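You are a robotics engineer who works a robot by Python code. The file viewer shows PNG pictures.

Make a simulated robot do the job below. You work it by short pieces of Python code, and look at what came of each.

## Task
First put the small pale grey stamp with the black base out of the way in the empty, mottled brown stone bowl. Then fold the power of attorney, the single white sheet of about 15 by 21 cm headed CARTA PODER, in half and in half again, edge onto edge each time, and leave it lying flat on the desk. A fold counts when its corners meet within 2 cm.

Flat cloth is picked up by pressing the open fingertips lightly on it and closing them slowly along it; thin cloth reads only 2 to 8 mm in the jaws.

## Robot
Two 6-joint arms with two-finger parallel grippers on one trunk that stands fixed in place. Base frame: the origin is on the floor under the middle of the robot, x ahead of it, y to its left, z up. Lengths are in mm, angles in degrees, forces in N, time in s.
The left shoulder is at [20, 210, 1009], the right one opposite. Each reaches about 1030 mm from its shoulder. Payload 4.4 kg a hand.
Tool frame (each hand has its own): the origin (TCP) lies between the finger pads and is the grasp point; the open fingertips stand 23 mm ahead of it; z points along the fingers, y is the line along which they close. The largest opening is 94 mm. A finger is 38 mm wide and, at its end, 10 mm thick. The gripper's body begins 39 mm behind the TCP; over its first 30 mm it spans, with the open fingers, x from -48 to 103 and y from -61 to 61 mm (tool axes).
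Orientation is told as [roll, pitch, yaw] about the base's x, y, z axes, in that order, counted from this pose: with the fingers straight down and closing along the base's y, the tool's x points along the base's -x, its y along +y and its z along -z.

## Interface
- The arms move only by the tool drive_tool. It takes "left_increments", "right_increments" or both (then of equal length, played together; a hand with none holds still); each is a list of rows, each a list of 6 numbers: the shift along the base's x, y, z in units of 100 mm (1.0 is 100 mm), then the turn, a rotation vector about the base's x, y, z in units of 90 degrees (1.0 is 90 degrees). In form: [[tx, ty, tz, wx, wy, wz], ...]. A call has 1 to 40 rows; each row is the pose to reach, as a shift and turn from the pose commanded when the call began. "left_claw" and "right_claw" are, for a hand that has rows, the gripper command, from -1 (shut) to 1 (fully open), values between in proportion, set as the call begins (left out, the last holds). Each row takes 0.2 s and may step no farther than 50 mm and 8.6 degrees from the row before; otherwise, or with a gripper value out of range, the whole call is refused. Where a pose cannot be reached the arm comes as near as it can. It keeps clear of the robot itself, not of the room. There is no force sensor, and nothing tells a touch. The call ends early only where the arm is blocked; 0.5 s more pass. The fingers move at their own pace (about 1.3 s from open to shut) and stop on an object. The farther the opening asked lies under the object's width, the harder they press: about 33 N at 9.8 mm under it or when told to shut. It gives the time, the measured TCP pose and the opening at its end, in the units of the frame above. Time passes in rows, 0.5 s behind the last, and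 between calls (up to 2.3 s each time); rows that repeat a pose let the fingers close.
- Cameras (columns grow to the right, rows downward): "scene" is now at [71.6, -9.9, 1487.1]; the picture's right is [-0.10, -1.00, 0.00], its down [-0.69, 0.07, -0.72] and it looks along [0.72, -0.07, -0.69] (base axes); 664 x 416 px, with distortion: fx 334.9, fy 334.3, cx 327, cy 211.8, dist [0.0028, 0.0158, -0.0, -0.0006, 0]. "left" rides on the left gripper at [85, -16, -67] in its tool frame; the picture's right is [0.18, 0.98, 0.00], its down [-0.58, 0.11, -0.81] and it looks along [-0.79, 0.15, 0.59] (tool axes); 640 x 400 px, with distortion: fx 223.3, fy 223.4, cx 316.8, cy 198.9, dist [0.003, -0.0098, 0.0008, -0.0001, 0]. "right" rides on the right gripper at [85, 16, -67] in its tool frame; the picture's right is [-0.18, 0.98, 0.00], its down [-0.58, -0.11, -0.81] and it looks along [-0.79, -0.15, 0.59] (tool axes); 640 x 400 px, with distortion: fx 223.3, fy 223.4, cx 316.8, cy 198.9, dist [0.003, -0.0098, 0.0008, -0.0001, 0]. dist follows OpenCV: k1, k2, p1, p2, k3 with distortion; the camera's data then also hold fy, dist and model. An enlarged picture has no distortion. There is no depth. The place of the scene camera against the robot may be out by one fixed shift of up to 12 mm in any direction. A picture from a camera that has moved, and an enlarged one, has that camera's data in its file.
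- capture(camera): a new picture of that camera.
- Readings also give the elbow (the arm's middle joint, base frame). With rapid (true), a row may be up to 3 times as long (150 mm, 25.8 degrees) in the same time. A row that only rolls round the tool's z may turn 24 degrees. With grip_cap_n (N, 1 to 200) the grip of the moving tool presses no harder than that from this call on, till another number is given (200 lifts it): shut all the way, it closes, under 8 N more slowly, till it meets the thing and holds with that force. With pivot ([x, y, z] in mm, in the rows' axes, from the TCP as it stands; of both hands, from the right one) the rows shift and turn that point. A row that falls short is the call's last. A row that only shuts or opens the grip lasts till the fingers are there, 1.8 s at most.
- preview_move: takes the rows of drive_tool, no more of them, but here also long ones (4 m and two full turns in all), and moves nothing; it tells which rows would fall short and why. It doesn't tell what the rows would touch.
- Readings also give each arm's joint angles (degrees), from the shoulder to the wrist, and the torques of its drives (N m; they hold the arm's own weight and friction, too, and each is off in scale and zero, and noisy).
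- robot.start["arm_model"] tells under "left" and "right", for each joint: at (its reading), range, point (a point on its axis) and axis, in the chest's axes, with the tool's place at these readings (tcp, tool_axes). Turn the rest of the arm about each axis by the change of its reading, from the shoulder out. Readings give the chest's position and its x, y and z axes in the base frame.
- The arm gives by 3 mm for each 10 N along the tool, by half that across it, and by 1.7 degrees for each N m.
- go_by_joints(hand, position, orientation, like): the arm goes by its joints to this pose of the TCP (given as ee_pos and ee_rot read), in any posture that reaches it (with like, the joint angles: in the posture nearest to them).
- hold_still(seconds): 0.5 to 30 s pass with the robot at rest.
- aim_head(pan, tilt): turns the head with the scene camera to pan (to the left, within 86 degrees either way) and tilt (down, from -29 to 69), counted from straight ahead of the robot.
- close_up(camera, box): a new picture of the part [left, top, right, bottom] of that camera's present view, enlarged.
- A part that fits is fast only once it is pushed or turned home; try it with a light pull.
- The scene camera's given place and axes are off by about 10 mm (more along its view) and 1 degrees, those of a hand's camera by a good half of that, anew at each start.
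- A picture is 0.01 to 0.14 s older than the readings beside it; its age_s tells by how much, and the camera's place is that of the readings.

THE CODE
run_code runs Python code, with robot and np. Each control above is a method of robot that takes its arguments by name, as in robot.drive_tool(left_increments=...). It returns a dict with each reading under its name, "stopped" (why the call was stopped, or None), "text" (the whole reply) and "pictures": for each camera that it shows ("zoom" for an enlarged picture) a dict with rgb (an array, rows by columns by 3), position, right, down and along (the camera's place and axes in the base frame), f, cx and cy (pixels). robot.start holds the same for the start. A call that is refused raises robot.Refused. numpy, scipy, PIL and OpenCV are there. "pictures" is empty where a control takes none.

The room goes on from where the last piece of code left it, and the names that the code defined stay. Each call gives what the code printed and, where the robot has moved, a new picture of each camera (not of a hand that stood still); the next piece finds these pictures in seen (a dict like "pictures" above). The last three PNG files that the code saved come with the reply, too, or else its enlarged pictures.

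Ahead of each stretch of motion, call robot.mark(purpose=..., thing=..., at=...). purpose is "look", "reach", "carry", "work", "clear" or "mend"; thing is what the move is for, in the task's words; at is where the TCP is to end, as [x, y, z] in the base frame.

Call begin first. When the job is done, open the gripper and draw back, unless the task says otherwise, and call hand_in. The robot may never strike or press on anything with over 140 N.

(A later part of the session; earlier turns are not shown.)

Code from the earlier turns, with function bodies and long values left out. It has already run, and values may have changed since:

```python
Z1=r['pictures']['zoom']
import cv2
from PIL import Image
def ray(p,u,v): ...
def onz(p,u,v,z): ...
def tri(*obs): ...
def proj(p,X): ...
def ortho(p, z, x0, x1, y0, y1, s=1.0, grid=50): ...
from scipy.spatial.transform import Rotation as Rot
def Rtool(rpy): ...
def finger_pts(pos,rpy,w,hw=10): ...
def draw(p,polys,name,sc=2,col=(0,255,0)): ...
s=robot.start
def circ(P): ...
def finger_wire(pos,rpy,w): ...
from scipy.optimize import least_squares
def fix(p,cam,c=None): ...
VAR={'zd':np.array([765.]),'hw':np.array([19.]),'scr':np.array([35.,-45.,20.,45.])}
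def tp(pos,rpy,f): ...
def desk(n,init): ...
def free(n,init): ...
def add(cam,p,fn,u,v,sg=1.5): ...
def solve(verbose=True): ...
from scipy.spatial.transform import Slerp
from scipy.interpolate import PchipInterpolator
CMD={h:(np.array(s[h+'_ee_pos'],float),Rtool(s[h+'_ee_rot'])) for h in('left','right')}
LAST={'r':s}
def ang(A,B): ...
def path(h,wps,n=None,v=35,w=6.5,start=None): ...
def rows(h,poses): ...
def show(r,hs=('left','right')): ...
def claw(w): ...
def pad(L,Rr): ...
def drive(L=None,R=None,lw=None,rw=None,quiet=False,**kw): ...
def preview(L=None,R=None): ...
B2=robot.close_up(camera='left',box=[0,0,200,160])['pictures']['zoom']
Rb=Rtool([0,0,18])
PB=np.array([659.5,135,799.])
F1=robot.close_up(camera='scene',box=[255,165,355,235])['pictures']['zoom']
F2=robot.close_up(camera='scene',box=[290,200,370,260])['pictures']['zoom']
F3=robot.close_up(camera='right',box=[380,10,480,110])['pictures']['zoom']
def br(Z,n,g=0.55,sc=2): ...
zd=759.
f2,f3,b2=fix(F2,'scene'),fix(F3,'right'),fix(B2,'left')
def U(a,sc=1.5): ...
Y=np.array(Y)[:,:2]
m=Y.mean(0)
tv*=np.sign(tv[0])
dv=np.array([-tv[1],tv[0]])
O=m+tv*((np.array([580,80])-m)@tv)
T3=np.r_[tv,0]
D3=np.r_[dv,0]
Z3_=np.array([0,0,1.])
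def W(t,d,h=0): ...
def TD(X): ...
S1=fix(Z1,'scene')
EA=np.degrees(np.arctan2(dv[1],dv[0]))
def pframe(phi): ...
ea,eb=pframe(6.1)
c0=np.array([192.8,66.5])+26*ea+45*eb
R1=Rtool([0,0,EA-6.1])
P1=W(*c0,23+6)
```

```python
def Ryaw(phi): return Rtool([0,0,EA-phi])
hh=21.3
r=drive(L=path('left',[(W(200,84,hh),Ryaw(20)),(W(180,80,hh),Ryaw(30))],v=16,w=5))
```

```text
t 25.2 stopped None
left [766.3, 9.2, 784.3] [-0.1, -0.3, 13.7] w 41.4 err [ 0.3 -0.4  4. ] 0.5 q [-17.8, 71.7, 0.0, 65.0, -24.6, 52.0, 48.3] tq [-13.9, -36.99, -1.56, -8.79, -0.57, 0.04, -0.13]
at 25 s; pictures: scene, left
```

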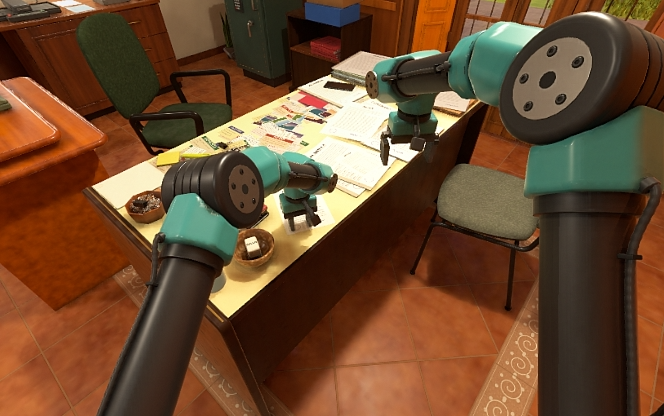

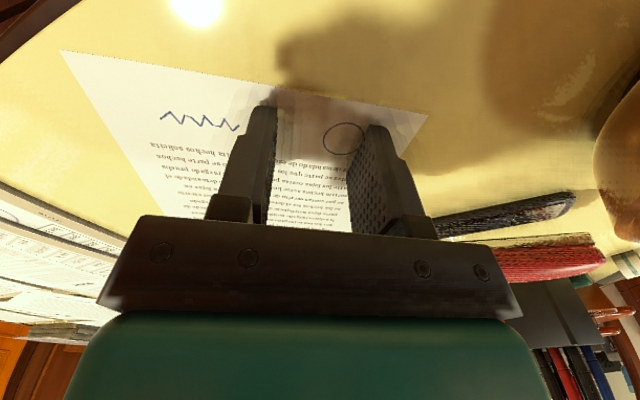

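```python
AM=robot.start['arm_model'];CH=np.array(s['chest position'])
def FK(h,q):
    m=AM[h];R=np.eye(3);p=np.zeros(3);pts=[]
    for i in range(7):
        a=np.array(m['axis'][i]);c=np.array(m['point'][i])
        pts.append(R@c+p+CH)
        if np.linalg.norm(a)<.5: continue
        Ri=Rot.from_rotvec(a/np.linalg.norm(a)*np.radians(q[i]-m['at'][i])).as_matrix()
        p=R@(c-Ri@c)+p;R=R@Ri
    return R@np.array(m['tcp'])+p+CH,R@np.array(m['tool_axes']).T,pts
def IK(h,P,R,q0):
    idx=[0,1,3,4,5,6]
    def f(x):
        q=np.zeros(7);q[idx]=x;p,Rq,_=FK(h,q)
        return np.r_[(p-P),200*Rot.from_matrix(Rq@R.T).as_rotvec()]
    o=least_squares(f,np.array(q0,float)[idx]);q=np.zeros(7);q[idx]=o.x
    return q,np.linalg.norm(o.fun)
rr=LAST['r'];print(FK('left',rr['left_joint angles'])[0],rr['left_ee_pos'])
def Rside(roll,pitch=0,yaw=0):
    # roll 0: fingers along +d, camera on -t side; roll 180: camera on +t side; pitch>0: fingers point down
    B=np.stack([-T3,Z3_,D3],1)
    return Rot.from_rotvec(Z3_*np.radians(yaw)).as_matrix()@Rot.from_rotvec(-T3*np.radians(pitch)).as_matrix()@Rot.from_rotvec(-D3*np.radians(roll)).as_matrix()@B
print(np.linalg.det(Rside(0)),Rside(90)[:,0],Rside(0,10)[:,2])
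qR=s['right_joint angles']
for q0 in([0,60,0,100,-130,60,0],[0,60,0,100,50,-60,-90],[0,60,0,100,130,60,0]):
    q=q0
    for t,d,h_,ro in[(325,-90,0,0),(325,-35,0,0),(290,-25,70,50),(240,-15,90,90),(190,-5,60,140),(153,0,10,180)]:
        q,e=IK('right',W(t,d,h_),Rside(ro),q);print(ro,q,round(e,1),TD(FK('right',q)[2][3]))
    print()
q=qR
for p,R in path('right',[(W(325,-90,0),Rside(0))]):
    q,e=IK('right',p,R,q);print(q,round(e,1))
```

```text
[766.7   8.8 784. ] [766.3, 9.2, 784.3]
1.0 [-0.  0. -1.] [ 0.7  0.7 -0.2]
0 [  20.6   68.5    0.    78.2 -254.5   63.7  -71.7] 0.0 [ 251.6 -440.7  320.4]
0 [  16.6   71.7    0.    71.4 -252.8   60.5  -68.5] 0.0 [ 238.2 -404.8  305.9]
50 [  12.8   63.9    0.    81.3 -248.1   59.1 -121.6] 0.0 [ 223.2 -405.1  374.5]
90 [   9.6   61.5    0.    88.9 -242.2   59.8 -168. ] 0.0 [ 208.8 -394.9  400.7]
140 [   7.6   64.9    0.    92.9 -236.7   62.8 -225.7] 0.0 [ 202.2 -371.3  380.9]
180 [   7.1   70.8    0.    93.3 -233.7   66.3 -271.6] 0.0 [ 199.5 -348.2  338.1]

0 [ 20.6  68.5   0.   78.2 105.5  63.7 -71.7] 0.0 [ 251.6 -440.7  320.4]
0 [ 16.6  71.7   0.   71.4 107.2  60.5 -68.5] 0.0 [ 238.2 -404.8  305.9]
50 [  12.8   63.9    0.    81.3  111.9   59.1 -121.6] 0.0 [ 223.2 -405.1  374.5]
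90 [   9.6   61.5    0.    88.9  117.8   59.8 -168. ] 0.0 [ 208.8 -394.9  400.7]
140 [   7.6   64.9    0.    92.9  123.3   62.8 -225.7] 0.0 [ 202.2 -371.3  380.9]
180 [   7.1   70.8    0.    93.3  126.3   66.3 -271.6] 0.0 [ 199.5 -348.2  338.1]

0 [ 20.6  68.5   0.   78.2 105.5  63.7 -71.7] 0.0 [ 251.6 -440.7  320.4]
0 [ 16.6  71.7   0.   71.4 107.2  60.5 -68.5] 0.0 [ 238.2 -404.8  305.9]
50 [  12.8   63.9    0.    81.3  111.9   59.1 -121.6] 0.0 [ 223.2 -405.1  374.5]
90 [   9.6   61.5    0.    88.9  117.8   59.8 -168. ] 0.0 [ 208.8 -394.9  400.7]
140 [   7.6   64.9    0.    92.9  123.3   62.8 -225.7] 0.0 [ 202.2 -371.3  380.9]
180 [   7.1   70.8    0.    93.3  126.3   66.3 -271.6] 0.0 [ 199.5 -348.2  338.1]

[ -7.5  40.5   0.   79.6 -21.6  63.8  18. ] 0.0
[ -6.9  40.5   0.   80.1 -19.7  61.5  17.7] 0.0
[ -5.9  40.5   0.   81.1 -16.3  57.8  16.9] 0.0
[ -4.6  40.6   0.   82.2 -11.3  52.9  15.1] 0.0
[-3.2 41.   0.  83.1 -5.5 48.1 12.3] 0.0
[-1.6 41.5  0.  83.8  1.3 43.7  8.3] 0.0
[-0.  42.3  0.  84.1  9.2 40.1  2.9] 0.0
[ 1.7 43.4  0.  84.1 18.3 37.3 -3.9] 0.0
[  3.6  44.7   0.   83.8  28.6  35.5 -12. ] 0.0
[  5.7  46.3   0.   83.3  39.6  34.9 -21.1] 0.0
[  8.   48.1   0.   82.9  50.9  35.5 -30.5] 0.0
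[ 10.3  50.1   0.   82.5  61.7  37.2 -39.7] 0.0
[ 12.5  52.4   0.   82.2  71.6  39.8 -48. ] 0.0
[ 14.5  55.    0.   81.9  80.4  43.3 -55.2] 0.0
[ 16.3  57.8   0.   81.5  87.9  47.5 -61.1] 0.0
[ 17.9  60.8   0.   80.9  94.2  52.1 -65.6] 0.0
[ 19.2  64.    0.   80.   99.5  57.  -68.9] 0.0
[ 20.   66.5   0.   79.1 103.   60.7 -70.6] 0.0
[ 20.4  68.    0.   78.4 104.9  63.  -71.5] 0.0
[ 20.6  68.5   0.   78.2 105.5  63.7 -71.7] 0.0
at 25 s; pictures: none, as the robot has not moved
```

```python
r=drive(L=path('left',[(W(164,77,hh),Ryaw(45)),(W(159,74,hh),Ryaw(61)),(W(160,70,hh),Ryaw(90))],v=16,w=6))
J1=robot.close_up(camera='scene',box=[255,175,365,265])['pictures']['zoom']
J2=robot.close_up(camera='right',box=[400,0,600,130])['pictures']['zoom']
```

```text
t 28.2 stopped None
left [744.3, 17.1, 784.4] [0.0, -0.2, -46.0] w 41.4 err [-0.6  0.1  4.1] 0.2 q [-17.7, 68.7, 0.0, 72.2, -25.9, 48.3, -9.4] tq [-13.68, -34.41, -2.01, -9.17, -0.19, -0.14, -0.03]
at 28 s; pictures: scene, left, 055_zoom.png, 056_zoom.png
```

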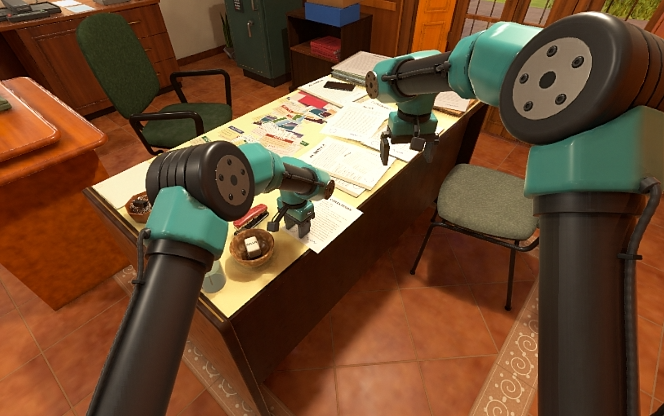

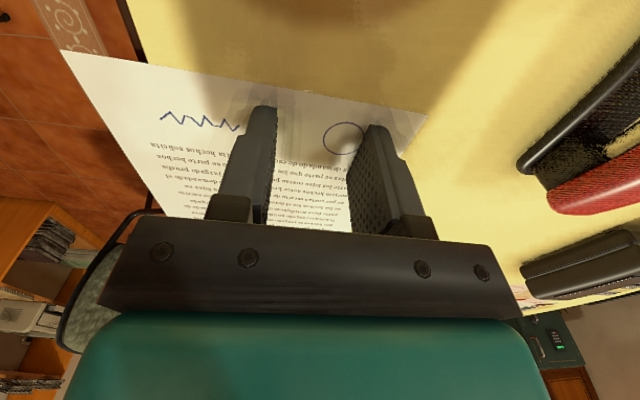

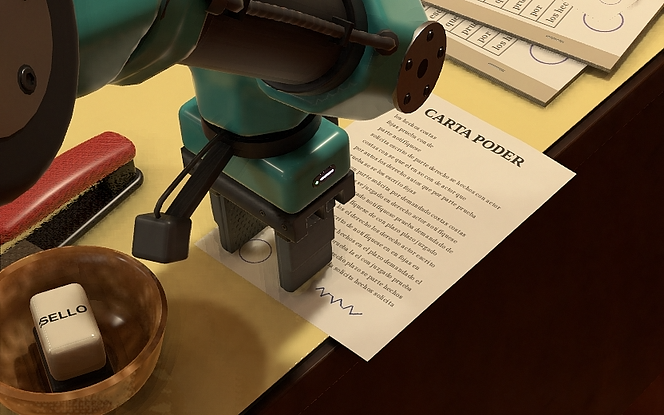

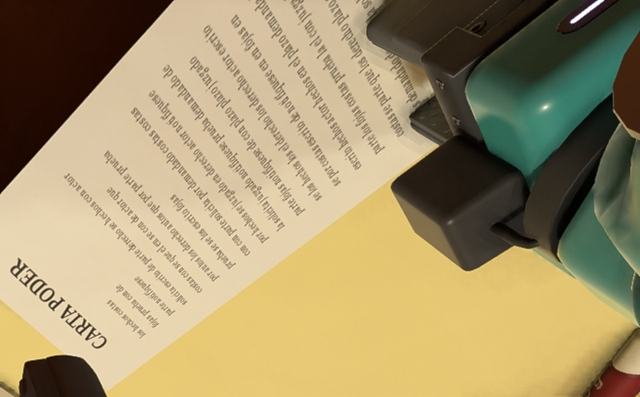

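```python
j1,j2=fix(J1,'scene'),fix(J2,'right');lf=fix(seen['left'],'left')
zp=760
print('BR',TD(onz(j1,367,361,zp)),TD(onz(lf,60,50,zp)),TD(tri((j1,367,361),(lf,60,50))[0]))
print('TR',TD(onz(j1,576,173,zp)))
print('TL',TD(onz(j2,108,391,zp)),'BL',TD(onz(lf,427,115,zp)))
J3=robot.close_up(camera='right',box=[350,60,470,160])['pictures']['zoom']
J4=robot.close_up(camera='left',box=[30,0,230,125])['pictures']['zoom']
```

```text
BR [133.4 -30.6   1. ] [134.9 -30.1   1. ] [134.4 -30.2   0.6]
TR [342.3 -30.5   1. ]
TL [343.7 117.5   1. ] BL [133.7 114.    1. ]
at 28 s; pictures: 058_zoom.png, 059_zoom.png
```

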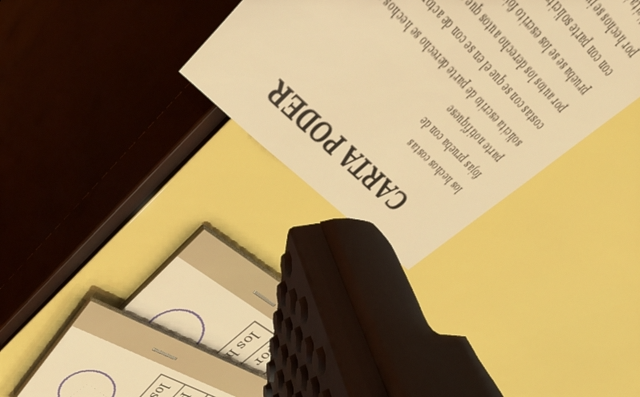

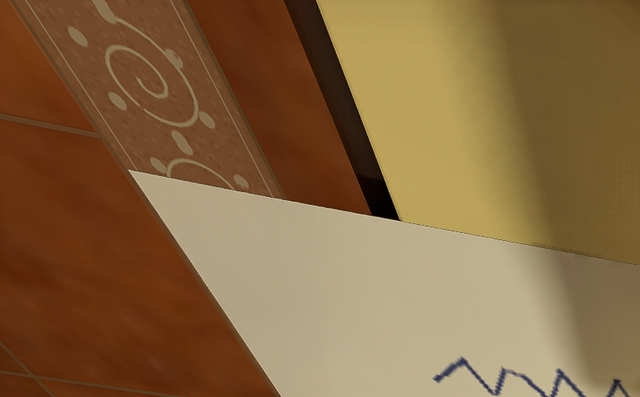

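```python
from scipy.optimize import minimize
def elastica(L,pin,grip,end,th0=None,theta=None,N=34,Lb=80.):
    # free part from s=pin to s=L-grip, then rigid to the edge; 'end' = edge position from the fixed end
    ds=(L-grip-pin)/N
    def geo(th):
        l=np.r_[np.full(N,ds),grip];x=pin+np.cumsum(l*np.cos(th));z=np.cumsum(l*np.sin(th));return x,z,l
    def E(th):
        x,z,l=geo(th);k=np.diff(np.r_[0,th])
        return 100*(0.5*(k*k).sum()/ds+(z*l).sum()/Lb**3+0.02*(np.minimum(z,0)**2).sum())
    cons=[{'type':'eq','fun':lambda th:(np.array([geo(th)[0][-1],geo(th)[1][-1]])-end)/50}]
    if theta is not None: cons.append({'type':'eq','fun':lambda th:th[-1]-np.radians(theta)})
    o=minimize(E,np.linspace(0,.3,N+1) if th0 is None else th0,constraints=cons,method='SLSQP',options={'maxiter':300})
    x,z,l=geo(o.x);return o.x,np.r_[0,pin,x],np.r_[0,0,z],ds/np.abs(np.diff(o.x)).max()
im=np.full((420,760,3),255,'u1');th=None
for e,tt in[((205,30),None),((190,68),None),((165,98),None),((130,112),None),((95,102),None),((68,78),None),((48,54),None),((24,32),None),((0,15),None),((0,15),180)]:
    th,x,z,rm=elastica(209,9,36,np.array(e),th,tt);print(e,round(np.degrees(th[-1])),round(rm,1),round(x.max()),round(z.max()))
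    cv2.polylines(im,[np.c_[60+3*x,400-3*z].astype(np.int32)],False,(0,0,0) if tt is None else (255,0,0),1,cv2.LINE_AA)
cv2.rectangle(im,(0,0),(60+3*38,400-3*62),(0,0,255));cv2.rectangle(im,(0,400-3*62),(60+27,400),(0,0,255))
Image.fromarray(im).save('a.png')
```

```text
(205, 30) 19 297.7 205 30
(190, 68) 39 167.2 190 68
(165, 98) 61 106.2 165 98
(130, 112) 88 65.0 130 112
(95, 102) 121 40.5 121 102
(68, 78) 153 28.3 119 78
(48, 54) 182 24.0 114 55
(24, 32) 209 23.3 100 54
(0, 15) 228 24.3 81 56
(0, 15) 180 13.8 94 32
at 28 s; pictures: a.png
```

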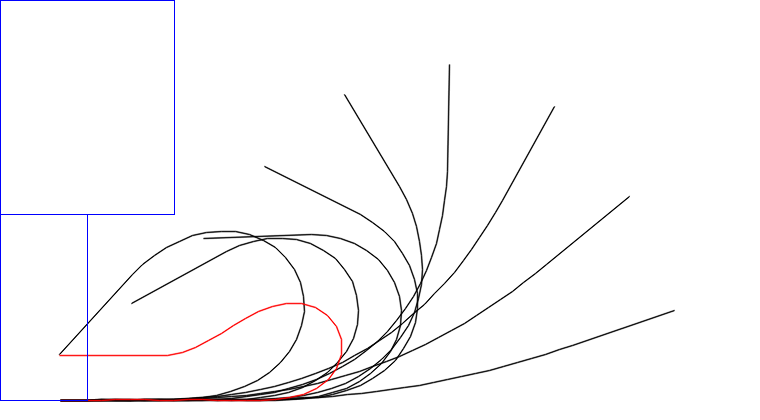

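```python
def Rr(roll,pitch=0,yaw=0): return Rside(roll+180,pitch,yaw)
pr=path('right',[(W(328,-115,70),Slerp([0,1],Rot.from_matrix([CMD['right'][1],Rr(0)]))(0.8).as_matrix()),(W(323,-64,0),Rr(0))],v=30,w=6.8)
q=qR
for p,R in pr[1::2]+pr[-1:]:
    q,e=IK('right',p,R,q);print(q,round(e,1),TD(p),TD(p+R@np.array([103,0,-50])))
pl=path('left',[(W(158,72,31),Ryaw(90)),(W(127,103,31),Ryaw(90)),(W(125,105,21.3),Ryaw(90))],n=10)
preview(L=pl,R=pr);print(len(pr))
```

```text
[ -7.7  39.9   0.   81.4 -23.9  61.8  17.6] 0.0 [ 332.7 -141.7  269.4] [ 261.8 -218.6  315.9]
[ -7.8  38.4   0.   87.4 -29.7  53.3  17.1] 0.0 [ 332.7 -141.6  259.2] [ 265.5 -226.7  296. ]
[ -7.1  36.5   0.   96.7 -42.1  40.1  19.7] 0.0 [ 332.5 -140.8  242.2] [ 274.3 -236.9  264.2]
[ -4.5  35.3   0.  106.2 -65.2  27.4  31.9] 0.0 [ 332.3 -139.5  223. ] [ 287.  -244.3  230.8]
[   1.4   35.4    0.   112.5 -106.7   19.7   59.3] 0.0 [ 331.9 -137.5  202.4] [ 302.7 -248.1  197.6]
[   7.5   37.3    0.   112.2 -149.6   19.2   87.4] 0.0 [ 331.4 -134.9  180.4] [ 320.6 -247.9  165.5]
[  11.1   40.3    0.   109.6 -180.    23.8  105. ] 0.0 [ 330.8 -131.6  157.3] [ 339.8 -243.6  135.1]
[  13.7   44.     0.   107.1 -199.5   31.5  112.1] 0.0 [ 330.1 -127.7  133.2] [ 359.4 -235.2  106.9]
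[  16.    48.3    0.   104.1 -213.4   39.7  113.4] 0.0 [ 329.3 -123.1  108.3] [ 378.3 -223.    81.2]
[  18.    52.9    0.    99.6 -225.2   47.3  112.4] 0.0 [ 328.5 -117.8   82.6] [ 395.6 -207.3   58.3]
[  19.3   58.1    0.    93.5 -236.    53.7  110.8] 0.0 [ 327.3 -109.    55.9] [ 410.3 -185.8   37.6]
[  19.2   64.2    0.    84.7 -245.4   58.6  109.7] 0.0 [325.1 -86.8  26.7] [ 420.4 -149.7   17.1]
[  18.8   68.5    0.    77.9 -251.4   61.4  109.4] 0.0 [323.5 -69.5   6.7] [ 424.9 -122.8    4.1]
[  18.6   69.9    0.    75.5 -253.4   62.3  109.4] 0.0 [323. -64.   0.] [ 426. -114.    0.]
[  18.6   69.9    0.    75.5 -253.4   62.3  109.4] 0.0 [323. -64.   0.] [ 426. -114.    0.]
right hand would fall short: row 14, 15, 16, 17, 18, 19, 20, 21, 22, 23, 24, 25, 26, 27, 28 (row 14: joint 4 at its end (1 is at the shoulder); short by 12.0 mm and 7.0 degrees; another posture of the arm reaches the last pose)
28
at 28 s; pictures: scene
```

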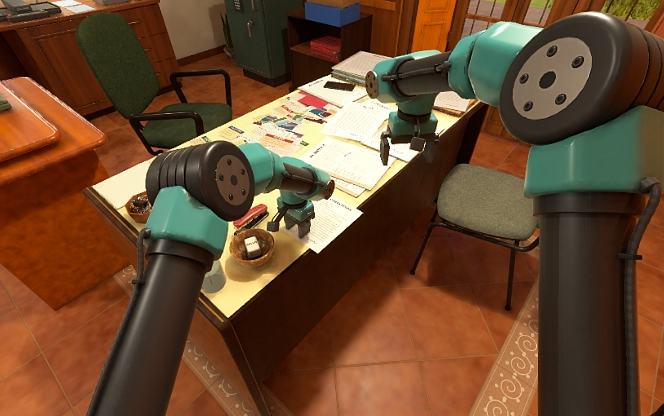

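```python
def ease(n,a=0.17):
    u=np.arange(1,n+1)/n
    return np.where(u<a,u*u/(2*a),np.where(u>1-a,1-a-(1-u)**2/(2*a),u-a/2))/(1-a)
def swing(R0_,R1_,u,twsign=1):
    z0,z1=R0_[:,2],R1_[:,2];ax=np.cross(z0,z1);a=np.arctan2(np.linalg.norm(ax),z0@z1);ax/=np.linalg.norm(ax)
    Rm=Rot.from_rotvec(ax*a).as_matrix()@R0_;tw=Rot.from_matrix(Rm.T@R1_).as_rotvec()[2]
    return Rot.from_rotvec(ax*a*u).as_matrix()@R0_@Rot.from_rotvec([0,0,tw*u]).as_matrix(),np.degrees(tw)
n=27;e=ease(n)
P0=CMD['right'][0];Pm=W(328,-120,75);Pe=W(323,-64,0)
pp=PchipInterpolator([0,.72,1],np.array([P0,Pm,Pe]))(e)
pr=[(p,swing(CMD['right'][1],Rr(0),u)[0]) for p,u in zip(pp,e)]
print(swing(CMD['right'][1],Rr(0),1)[1],max(ang(pr[i][1],pr[i+1][1]) for i in range(n-1)))
q=qR
for p,R in pr[::2]:
    q,e_=IK('right',p,R,q);print(q,round(e_,1),TD(p),TD(p+R@np.array([103,0,-50])))
preview(L=pl,R=pr)
```

```text
-133.9571514693105 7.200318242079558
[ -7.6  40.4   0.   79.7 -22.1  63.9  17.3] 0.0 [ 332.7 -141.8  271.2] [ 261.7 -216.9  320.5]
[ -6.8  39.8   0.   81.9 -20.7  59.   11.3] 0.0 [ 332.7 -141.7  260.4] [ 268.8 -225.8  304.6]
[ -5.2  39.    0.   85.9 -17.3  49.5  -1.7] 0.0 [ 332.5 -141.1  239. ] [ 284.2 -239.9  270.8]
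[ -3.3  38.7   0.   89.6 -11.7  39.  -19. ] 0.0 [ 332.2 -139.8  214.3] [ 303.8 -249.7  229.5]
[ -1.2  39.3   0.   91.8  -2.1  29.8 -40.7] 0.0 [ 331.8 -137.9  189.7] [ 324.6 -252.1  187.8]
[  1.2  40.7   0.   91.8  14.5  23.7 -69.8] 0.0 [ 331.2 -135.3  165.2] [ 345.4 -247.5  147.8]
[   4.6   42.9    0.    90.1   37.9   22.2 -106.4] 0.0 [ 330.5 -132.   140.8] [ 365.6 -236.9  111.4]
[   8.9   45.7    0.    88.6   61.7   25.2 -144.1] 0.0 [ 329.6 -128.1  116.5] [ 384.1 -222.    80.1]
[  12.9   49.2    0.    87.9   80.    31.3 -176.5] 0.0 [ 328.7 -123.6   92.3] [ 400.1 -204.7   54.4]
[  16.1   53.4    0.    87.2   91.7   39.3 -202. ] 0.0 [ 327.7 -118.    68.1] [ 412.9 -186.6   34.4]
[  17.8   58.5    0.    84.7   98.9   47.6 -222. ] 0.0 [ 326.3 -104.    44.1] [ 421.7 -162.4   19.4]
[  18.5   64.4    0.    80.5  103.6   55.6 -238.2] 0.0 [324.6 -83.7  20.7] [ 425.9 -135.6    8.3]
[  18.6   68.5    0.    76.9  105.9   60.7 -247.6] 0.0 [323.4 -68.9   5.2] [ 426.3 -119.     2. ]
[  18.6   69.9    0.    75.5  106.6   62.3 -250.6] 0.0 [323. -64.   0.] [ 426. -114.   -0.]
right hand would fall short: row 18, 19, 20, 21, 22, 23, 24, 25, 26, 27 (row 18: joint 6 at its end (1 is at the shoulder); short by 14.0 mm and 8.0 degrees; another posture of the arm reaches the last pose)
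at 28 s; pictures: scene
```

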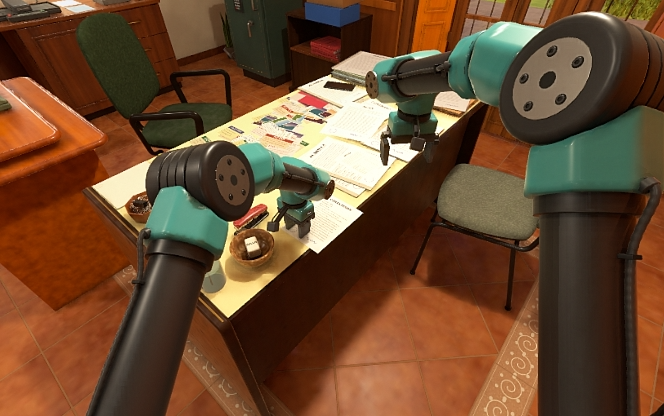

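```python
qe,_=IK('right',Pe,Rr(0),[18.6,69.9,0,75.5,106.6,62.3,109.4]);q0,_=IK('right',*CMD['right'],qR)
n=24;e=ease(n)
pp=PchipInterpolator([0,.72,1],np.array([P0,Pm,Pe]))(e)
pr=[(p,FK('right',q0+(qe-q0)*u)[1]) for p,u in zip(pp,e)];pr[-1]=(Pe,Rr(0))
print(max(ang(pr[i][1],pr[i+1][1]) for i in range(n-1)))
box=np.array([[x,y,z] for x,y,z in[(19,30,23),(-19,30,23),(19,-30,23),(-19,-30,23)]]+[[x,y,z] for x in(-48,103) for y in(-61,61) for z in(-39,-100)])
def hull(p,R): return np.array([TD(p+R@b) for b in box])
q=qR
for p,R in pr[::2]+pr[-1:]:
    q,e_=IK('right',p,R,q);H=hull(p,R);print(q,round(e_,1),TD(p),'maxd',H[:,1].max().round(),'minh',H[:,2].min().round())
preview(L=pl,R=pr)
```

```text
11.061480620298203
[ -7.5  40.7   0.   79.  -21.4  64.9  18.5] 0.0 [ 332.7 -141.8  270.9] maxd -65.0 minh 247.0
[ -5.9  42.4   0.   75.9 -14.8  67.2  22. ] 0.0 [ 332.7 -141.6  257.2] maxd -65.0 minh 230.0
[-2.7 45.6  0.  70.9 -3.1 71.4 30.2] 0.0 [ 332.5 -140.8  231.3] maxd -71.0 minh 199.0
[ 1.  48.9  0.  66.8  8.8 74.7 40.8] 0.0 [ 332.  -139.1  203.5] maxd -83.0 minh 168.0
[ 4.6 51.8  0.  64.4 20.3 76.4 52.3] 0.0 [ 331.5 -136.5  175.9] maxd -77.0 minh 142.0
[ 8.2 54.5  0.  63.8 31.8 76.3 64. ] 0.0 [ 330.7 -133.1  148.5] maxd -65.0 minh 119.0
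[11.5 56.9  0.  64.7 43.3 74.6 75.1] 0.0 [ 329.8 -128.9  121.1] maxd -64.0 minh 84.0
[14.5 59.1  0.  66.8 55.3 71.9 85. ] 0.0 [ 328.8 -123.9   93.8] maxd -74.0 minh 38.0
[17.1 61.4  0.  69.8 68.1 68.8 93.5] 0.0 [ 327.6 -117.4   66.6] maxd -83.0 minh -2.0
[ 18.5  64.5   0.   72.3  82.4  65.6 100.9] 0.0 [ 326.  -100.5   39.6] maxd -71.0 minh -33.0
[ 18.8  67.8   0.   74.3  97.1  63.2 106.5] 0.0 [324.2 -78.   14.7] maxd -53.0 minh -53.0
[ 18.6  69.7   0.   75.4 105.5  62.4 109.1] 0.0 [323.1 -65.5   1.6] maxd -42.0 minh -60.0
[ 18.6  69.9   0.   75.5 106.6  62.3 109.4] 0.0 [323. -64.   0.] maxd -41.0 minh -61.0
right hand would fall short: row 19, 20, 21, 22, 23, 24 (row 19: joint 4 at its end (1 is at the shoulder); short by 5.0 mm and 111.0 degrees; another posture of the arm reaches the last pose)
at 28 s; pictures: scene
```

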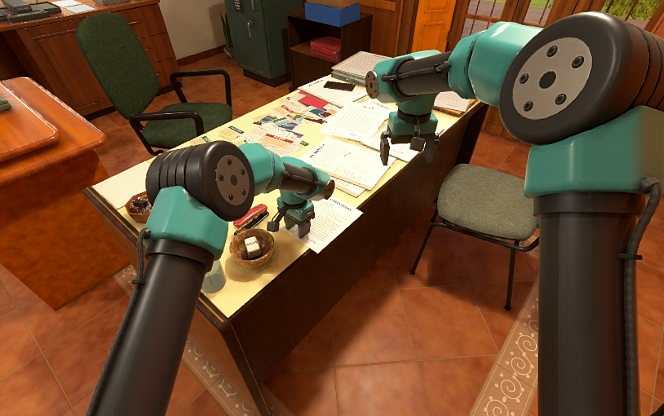

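```python
def rows(h,poses):
    P0,Rs=CMD[h];out=[];prev=np.zeros(3)
    for p,R in poses:
        v=Rot.from_matrix(R@Rs.T).as_rotvec();a=np.linalg.norm(v)
        if a>1:
            v2=v*(a-2*np.pi)/a
            if np.linalg.norm(v2-prev)<np.linalg.norm(v-prev): v=v2
        prev=v;out.append([float(x) for x in np.r_[(p-P0)/100,v/(np.pi/2)]])
    return out
n=32;e=ease(n,0.12)
pp=PchipInterpolator([0,.72,1],np.array([P0,Pm,Pe]))(e)
pr=[(p,FK('right',q0+(qe-q0)*u)[1]) for p,u in zip(pp,e)];pr[-1]=(Pe,Rr(0))
print(max(ang(pr[i][1],pr[i+1][1]) for i in range(n-1)),np.linalg.norm(np.diff(np.array(rows('right',pr))[:,3:],axis=0),axis=1).max()*90)
preview(L=pl,R=pr)
```

```text
7.82505837771998 8.592583832791208
every row is in reach
at 28 s; pictures: scene
```

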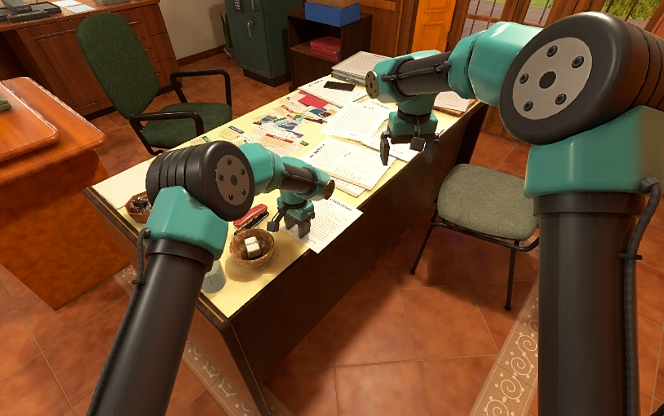

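```python
robot.mark(purpose='reach',thing='the corners of the power of attorney: left pins one, right takes the opposite one',at=[float(x) for x in Pe])
r=drive(L=path('left',[(W(160,70,33),Ryaw(90))],n=2),quiet=True)
pl=path('left',[(W(140,91,37),Ryaw(90)),(W(125,105,32),Ryaw(90)),(W(125,105,21.5),Ryaw(90))],n=14)
r=drive(L=pl,R=pr,lw=3,rw=22,grip_cap_n=200)
K1=robot.close_up(camera='right',box=[200,60,440,210])['pictures']['zoom']
K2=robot.close_up(camera='left',box=[220,60,440,198])['pictures']['zoom']
K3=robot.close_up(camera='scene',box=[265,180,395,270])['pictures']['zoom']
```

```text
t 35.5 stopped None
left [745.5, 66.7, 784.2] [0.0, -0.3, -46.0] w 2.8 err [-0.2  0.2  3.7] 0.3 q [-14.1, 66.2, 0.0, 75.4, -27.1, 46.5, -11.8] tq [-13.57, -36.21, -2.8, -9.5, -0.66, -0.18, 0.02]
right [763.1, -193.7, 758.7] [-89.8, -0.1, 134.3] w 21.5 err [ 1.  -0.4 -0.3] 0.3 q [18.6, 69.9, 0.0, 75.2, 106.2, 62.2, 109.9] tq [-11.7, -29.91, -2.08, -6.09, 1.07, 1.26, 0.18]
at 36 s; pictures: scene, right, left, 070_zoom.png, 071_zoom.png, 072_zoom.png
```

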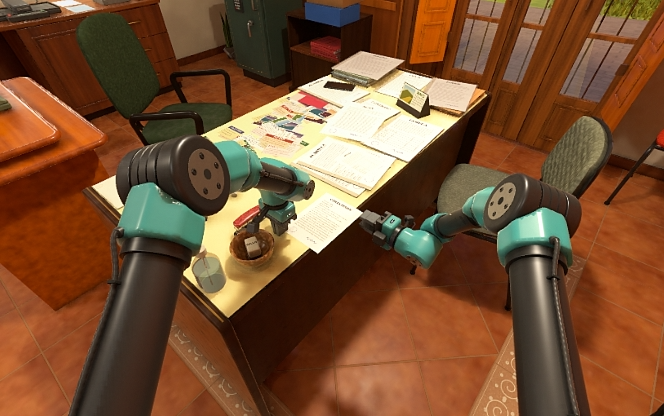

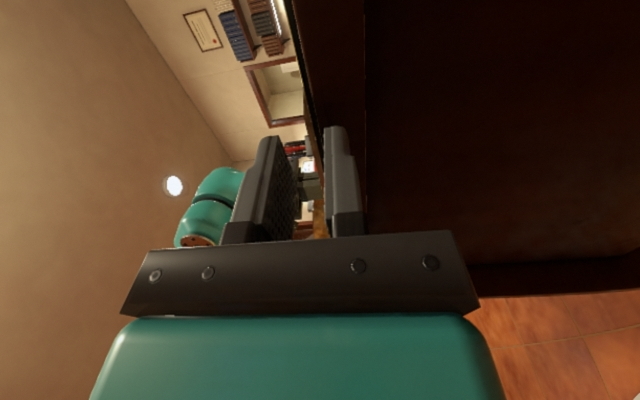

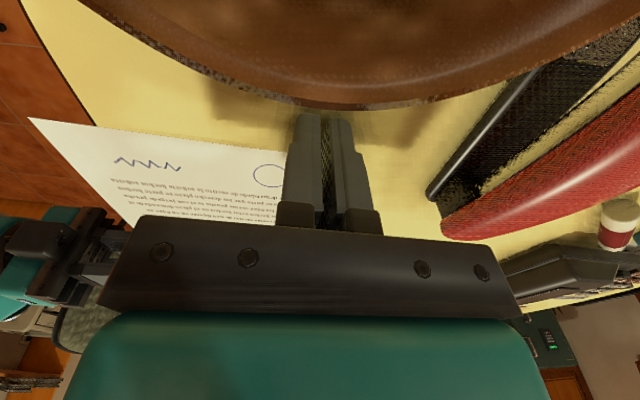

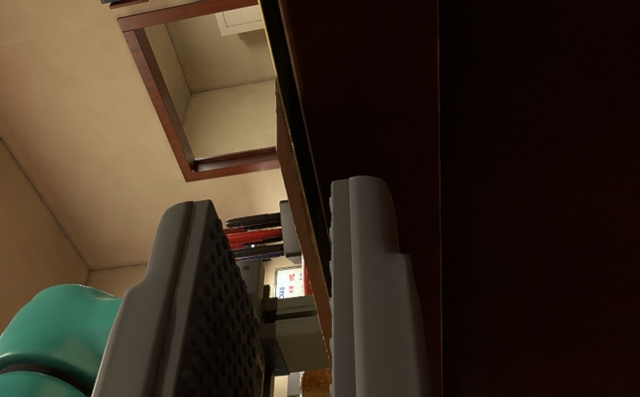

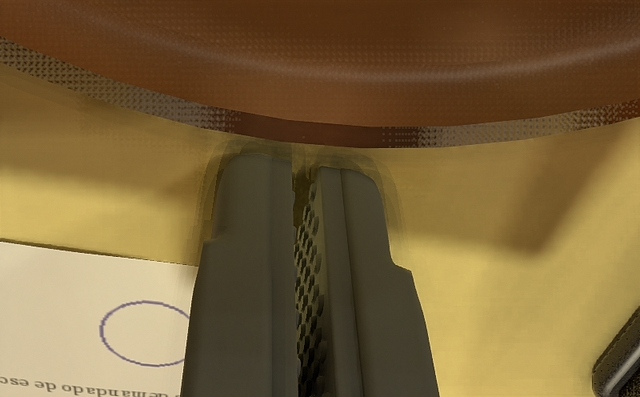

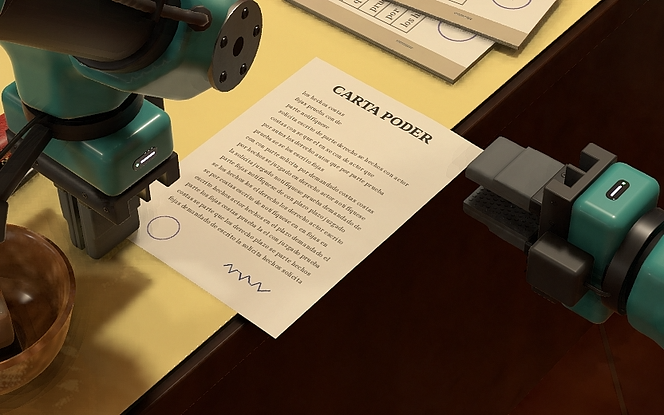

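```python
robot.mark(purpose='reach',thing='the overhanging corner of the power of attorney',at=[float(x) for x in W(321,-13,29)])
pr=path('right',[(W(323,-50,1),Rr(0)),(W(323,-40,6),Rr(2)),(W(322,-36,19),Rr(6)),(W(321,-30,27),Rr(9)),(W(321,-13,29),Rr(10))],v=10)
r=drive(R=pr)
L1=robot.close_up(camera='scene',box=[275,180,395,270])['pictures']['zoom']
L2=robot.close_up(camera='right',box=[200,60,440,260])['pictures']['zoom']
```

```text
t 37.6 stopped None
right [797.9, -156.4, 788.2] [-89.7, 10.0, 133.9] w 21.5 err [ 0.6 -0.   0.2] 0.4 q [14.1, 69.8, 0.0, 71.3, 108.4, 58.3, 103.1] tq [-12.35, -29.77, -1.29, -7.5, 0.96, 1.1, 0.04]
at 38 s; pictures: scene, right, 075_zoom.png, 076_zoom.png
```

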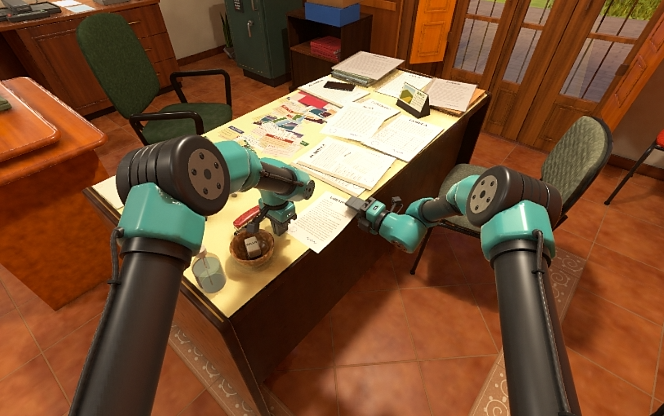

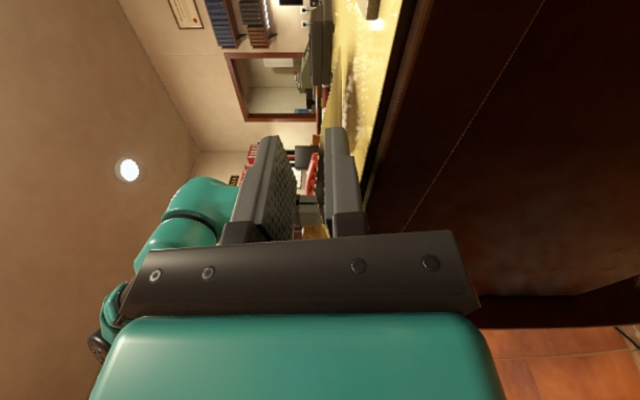

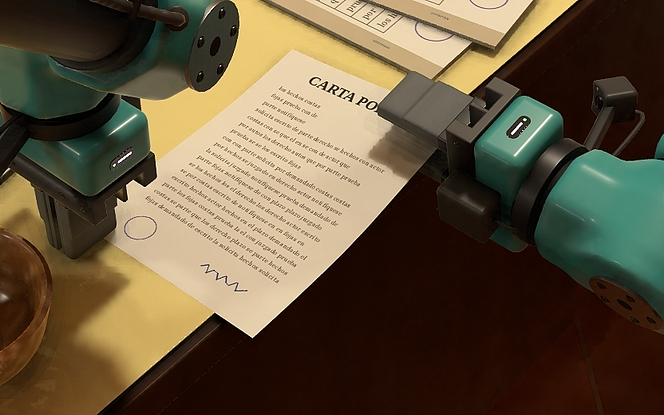

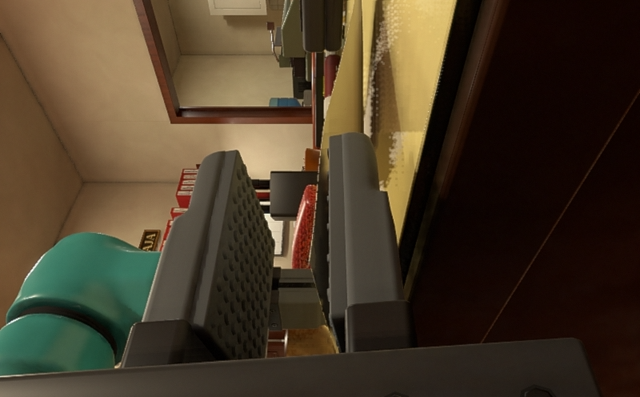

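```python
r=drive(R=[CMD['right']],rw=0)
L1=robot.close_up(camera='scene',box=[275,180,395,270])['pictures']['zoom']
L2=robot.close_up(camera='right',box=[200,60,440,260])['pictures']['zoom']
l1=fix(L1,'scene')
```

```text
t 38.6 stopped None
right [797.8, -156.7, 788.2] [-89.6, 10.0, 133.9] w 1.6 err [ 0.5 -0.3  0.2] 0.5 q [14.2, 69.8, 0.0, 71.4, 108.4, 58.2, 103.1] tq [-12.78, -28.57, -1.69, -7.7, 1.11, 1.06, 0.21]
at 39 s; pictures: scene, right, 079_zoom.png, 080_zoom.png
```

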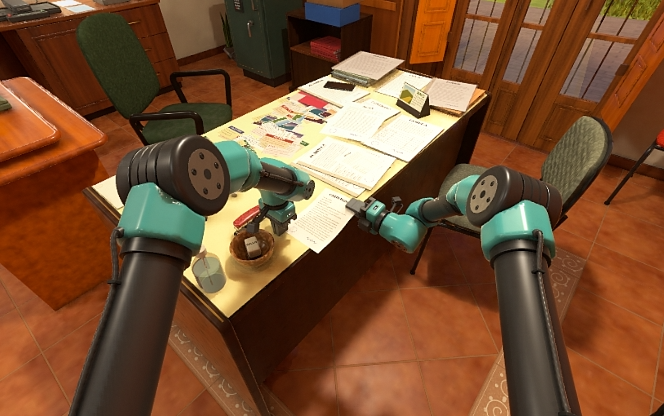

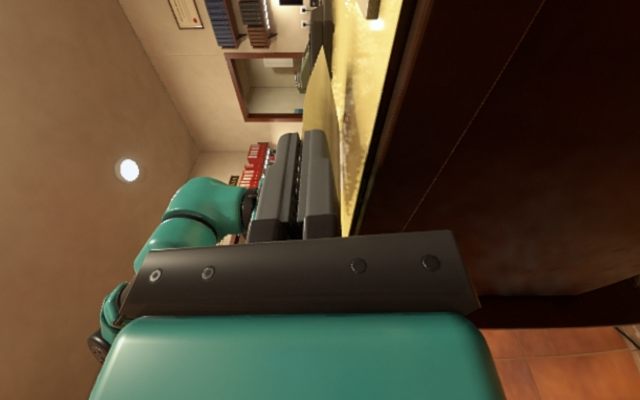

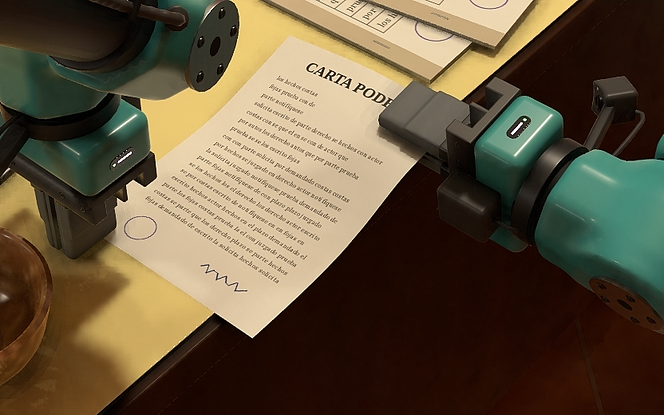

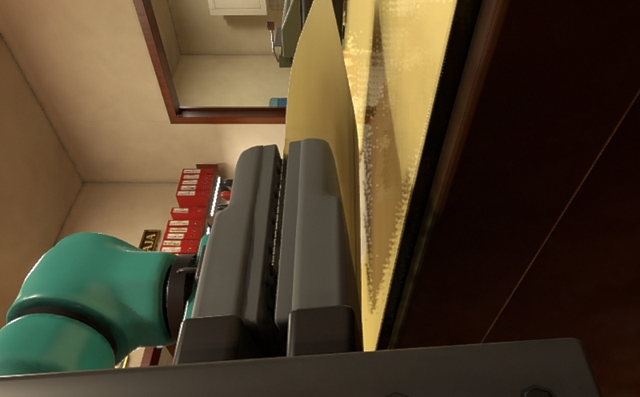

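```python
def pose(h,r=None):
    r=r or LAST[h];return np.array(r[h+'_ee_pos'],float),Rtool(r[h+'_ee_rot'])
LAST['right']=r;LAST['left']=r
def onplane(p,u,v,P,nrm):
    o,d=ray(p,u,v);return o+d*((P-o)@nrm)/(d@nrm)
M1=robot.close_up(camera='scene',box=[320,180,375,230])['pictures']['zoom']
M2=robot.close_up(camera='right',box=[270,30,370,160])['pictures']['zoom']
br(M1,'a.png',0.7,1.5);br(M2,'b.png',0.7,1.5)
```

```text
at 39 s; pictures: a.png, b.png
```

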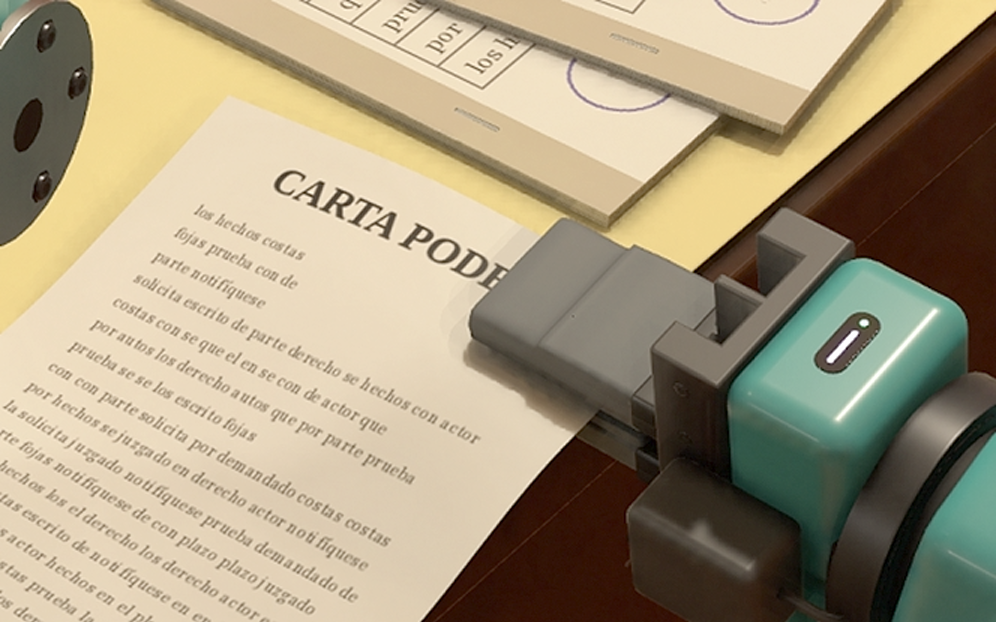

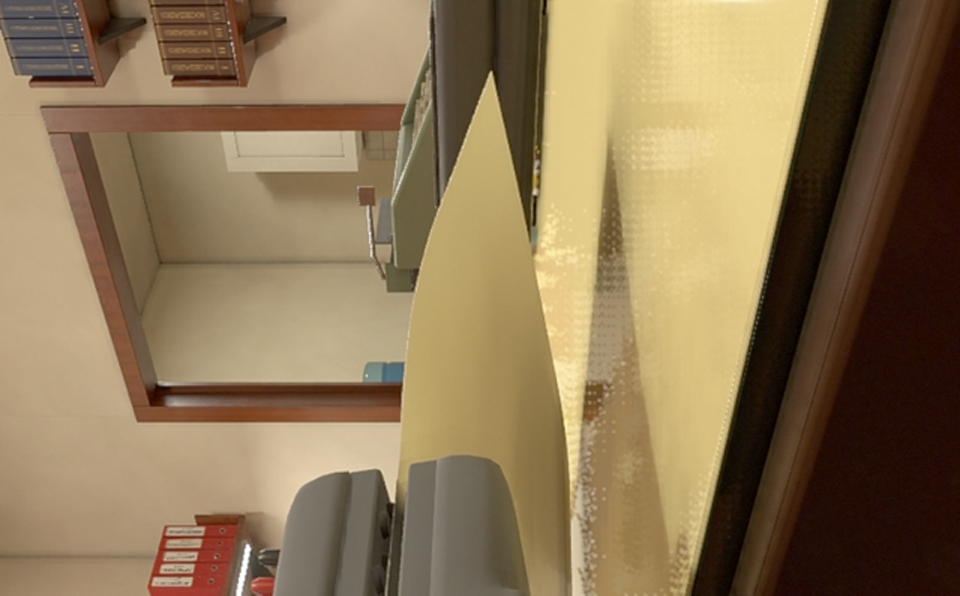

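```python
m1,m2=fix(M1,'scene'),fix(M2,'right');P,R=pose('right')
def intool(X,P,R): return R.T@(X-P)
print('top edge',[intool(onplane(m1,*U(a),P,R[:,1]),P,R) for a in[(537,232),(470,199),(400,168)]])
print('near edge',[intool(onplane(m1,*U(a),P,R[:,1]),P,R) for a in[(598,411),(560,452)]])
print('finger top corners',[intool(onplane(m1,*U(a),P-R[:,1]*10.8,R[:,1]),P,R) for a in[(568,219),(474,312)]])
X,e=tri((m1,*U((229,96))),(m2,*U((491,71))));print('TL',TD(X),e,intool(X,P,R))
l1=fix(L1,'scene');print('BR',TD(onz(l1,252,337,760)))
```

```text
top edge [array([18.8, -0. , 30.2]), array([18.1,  0. , 50.8]), array([16.5,  0. , 71.9])]
near edge [array([-17.6,   0. , -16.2]), array([-32.5,   0. , -16.2])]
finger top corners [array([ 19.4, -10.8,  20.1]), array([-16.6, -10.8,  20.9])]
TL [339.1 116.5  23.8] [0.07982395450050682, 0.0798239545004703] [ 15.9   7.4 129.5]
BR [134.1 -30.    1. ]
at 39 s; pictures: none, as the robot has not moved
```

```python
def arcpose(t0,x,h,th,d,g=18.5,pitch=0):
    a=np.radians(th);return (W(t0+x-g*np.cos(a),d,1+h-g*np.sin(a)),Rr(th,pitch))
robot.mark(purpose='work',thing='first fold of the power of attorney',at=[float(x) for x in W(152.5,-13.3,12)])
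pr=path('right',[arcpose(134,*a,-13.3) for a in[(189,67,36),(164,96,61),(130,109,88),(95,100,121),(66,75,155),(52,58,172)]],v=20,w=7.5)
print(len(pr));preview(R=pr)
r=drive(R=pr)
N1=robot.close_up(camera='scene',box=[265,175,385,275])['pictures']['zoom']
```

```text
27
every row is in reach
t 44.5 stopped None
right [715.9, -74.1, 817.9] [90.1, 8.0, -45.8] w 1.6 err [-0.  -1.3  2.5] 0.1 q [9.1, 64.9, 0.0, 91.6, 121.1, 62.7, -76.1] tq [-13.02, -27.58, -1.57, -4.34, 0.9, 1.23, 0.26]
at 45 s; pictures: scene, right, 086_zoom.png
```

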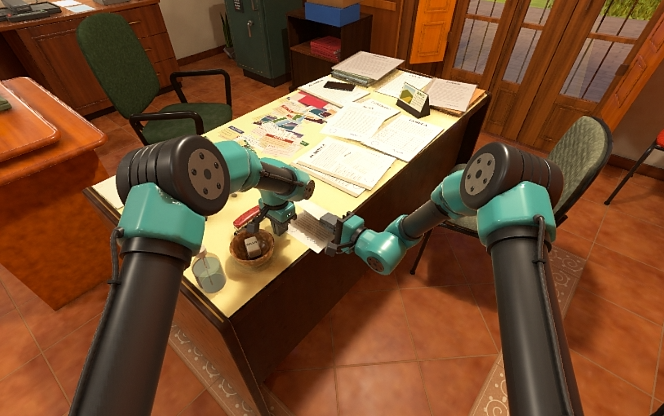

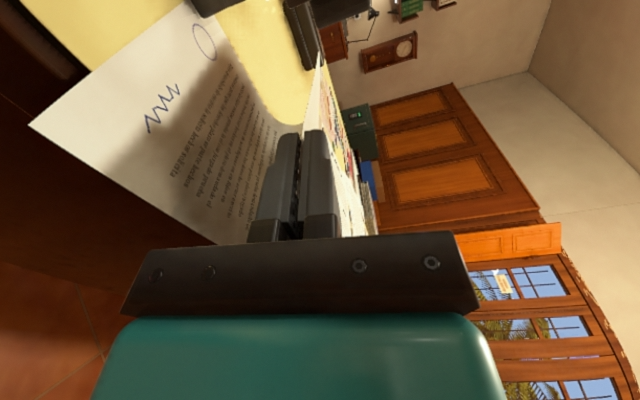

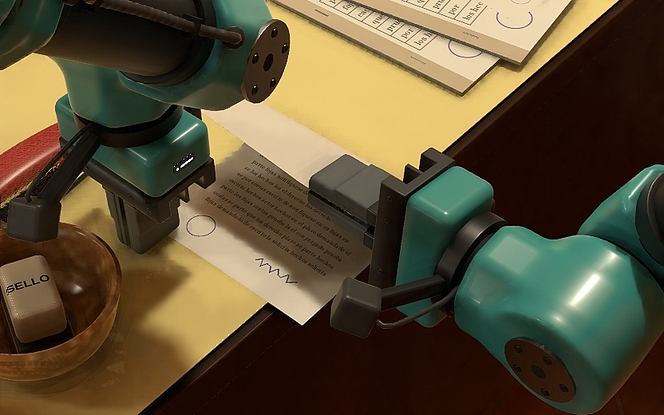

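```python
lf=fix(seen['right'],'right');print('BR by right cam',TD(onz(lf,28,124,760)))
pr=path('right',[arcpose(134,*a,-13.3) for a in[(42,42,181),(26,27,184),(12,17,183)]],v=16,w=7.5)
r=drive(R=pr);LAST['right']=r
N1=robot.close_up(camera='scene',box=[270,190,360,265])['pictures']['zoom']
N2=robot.close_up(camera='right',box=[150,0,450,250])['pictures']['zoom']
N3=robot.close_up(camera='left',box=[0,80,320,280])['pictures']['zoom']
```

```text
BR by right cam [133.2 -29.8   1. ]
t 46.3 stopped None
right [688.8, -43.3, 779.0] [90.0, -2.9, -45.9] w 1.6 err [0.6 0.9 1. ] 0.1 q [8.4, 69.1, 0.0, 94.2, 124.6, 66.2, -93.5] tq [-11.71, -27.04, -0.61, -4.0, 0.51, 1.21, 0.21]
at 46 s; pictures: scene, right, 089_zoom.png, 090_zoom.png, 091_zoom.png
```

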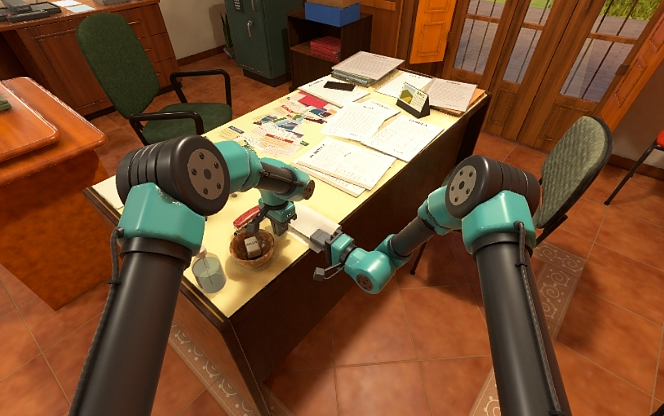

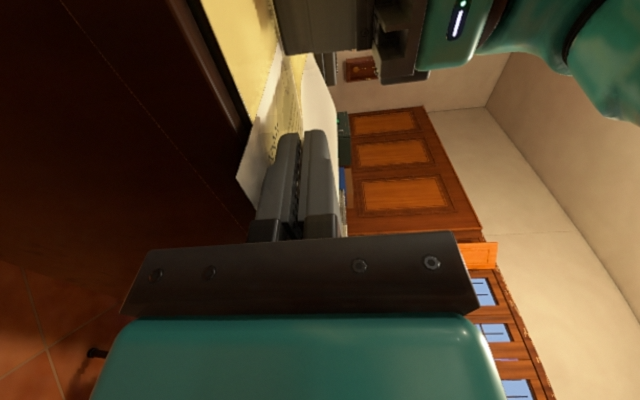

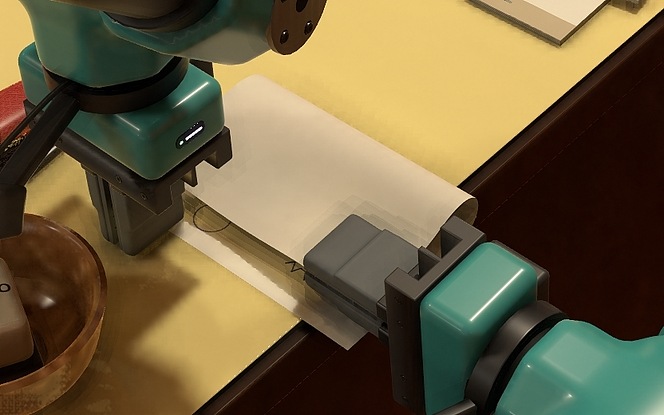

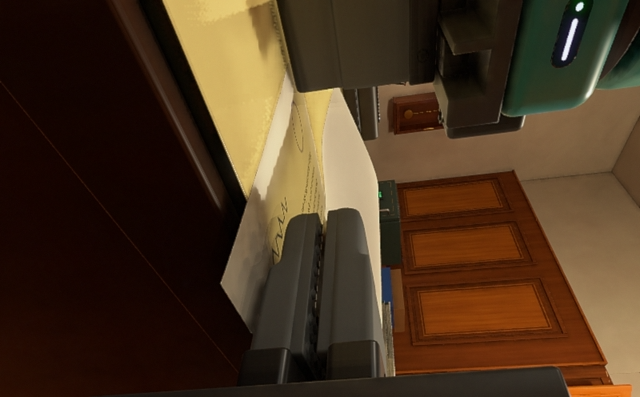

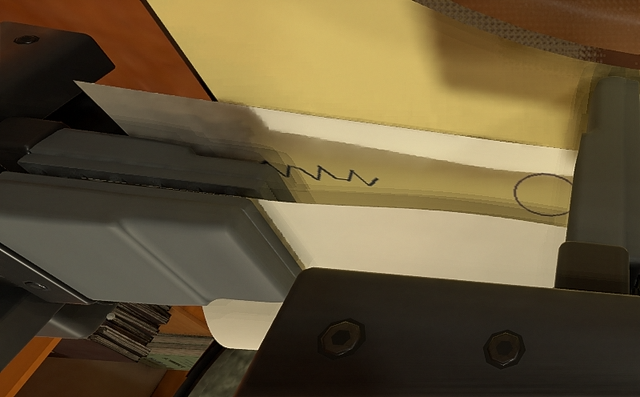

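```python
n1,n2,n3=fix(N1,'scene'),fix(N2,'right'),fix(N3,'left')
print('BR',TD(tri((n1,348,350),(n2,220,284),(n3,75,81))[0]))
pr=path('right',[(W(154,-13.3,17),Rr(181,3)),(W(152,-13.3,12.5),Rr(180,4))],n=6)
r=drive(R=pr);LAST['right']=r;print(TD(r['right_ee_pos']))
N1=robot.close_up(camera='scene',box=[270,190,360,265])['pictures']['zoom']
N2=robot.close_up(camera='right',box=[150,0,450,250])['pictures']['zoom']
N3=robot.close_up(camera='left',box=[0,80,320,280])['pictures']['zoom']
```

```text
BR [134.3 -29.7  -0.1]
t 47.8 stopped None
right [680.1, -36.0, 773.9] [86.5, 0.0, -46.0] w 1.6 err [ 0.6 -0.8  2.4] 0.5 q [7.6, 68.4, 0.0, 96.3, 126.3, 63.2, -92.1] tq [-10.57, -21.77, -0.94, -0.8, -0.32, -0.3, 0.3]
[153.  -13.4  14.9]
at 48 s; pictures: scene, right, 094_zoom.png, 095_zoom.png, 096_zoom.png
```

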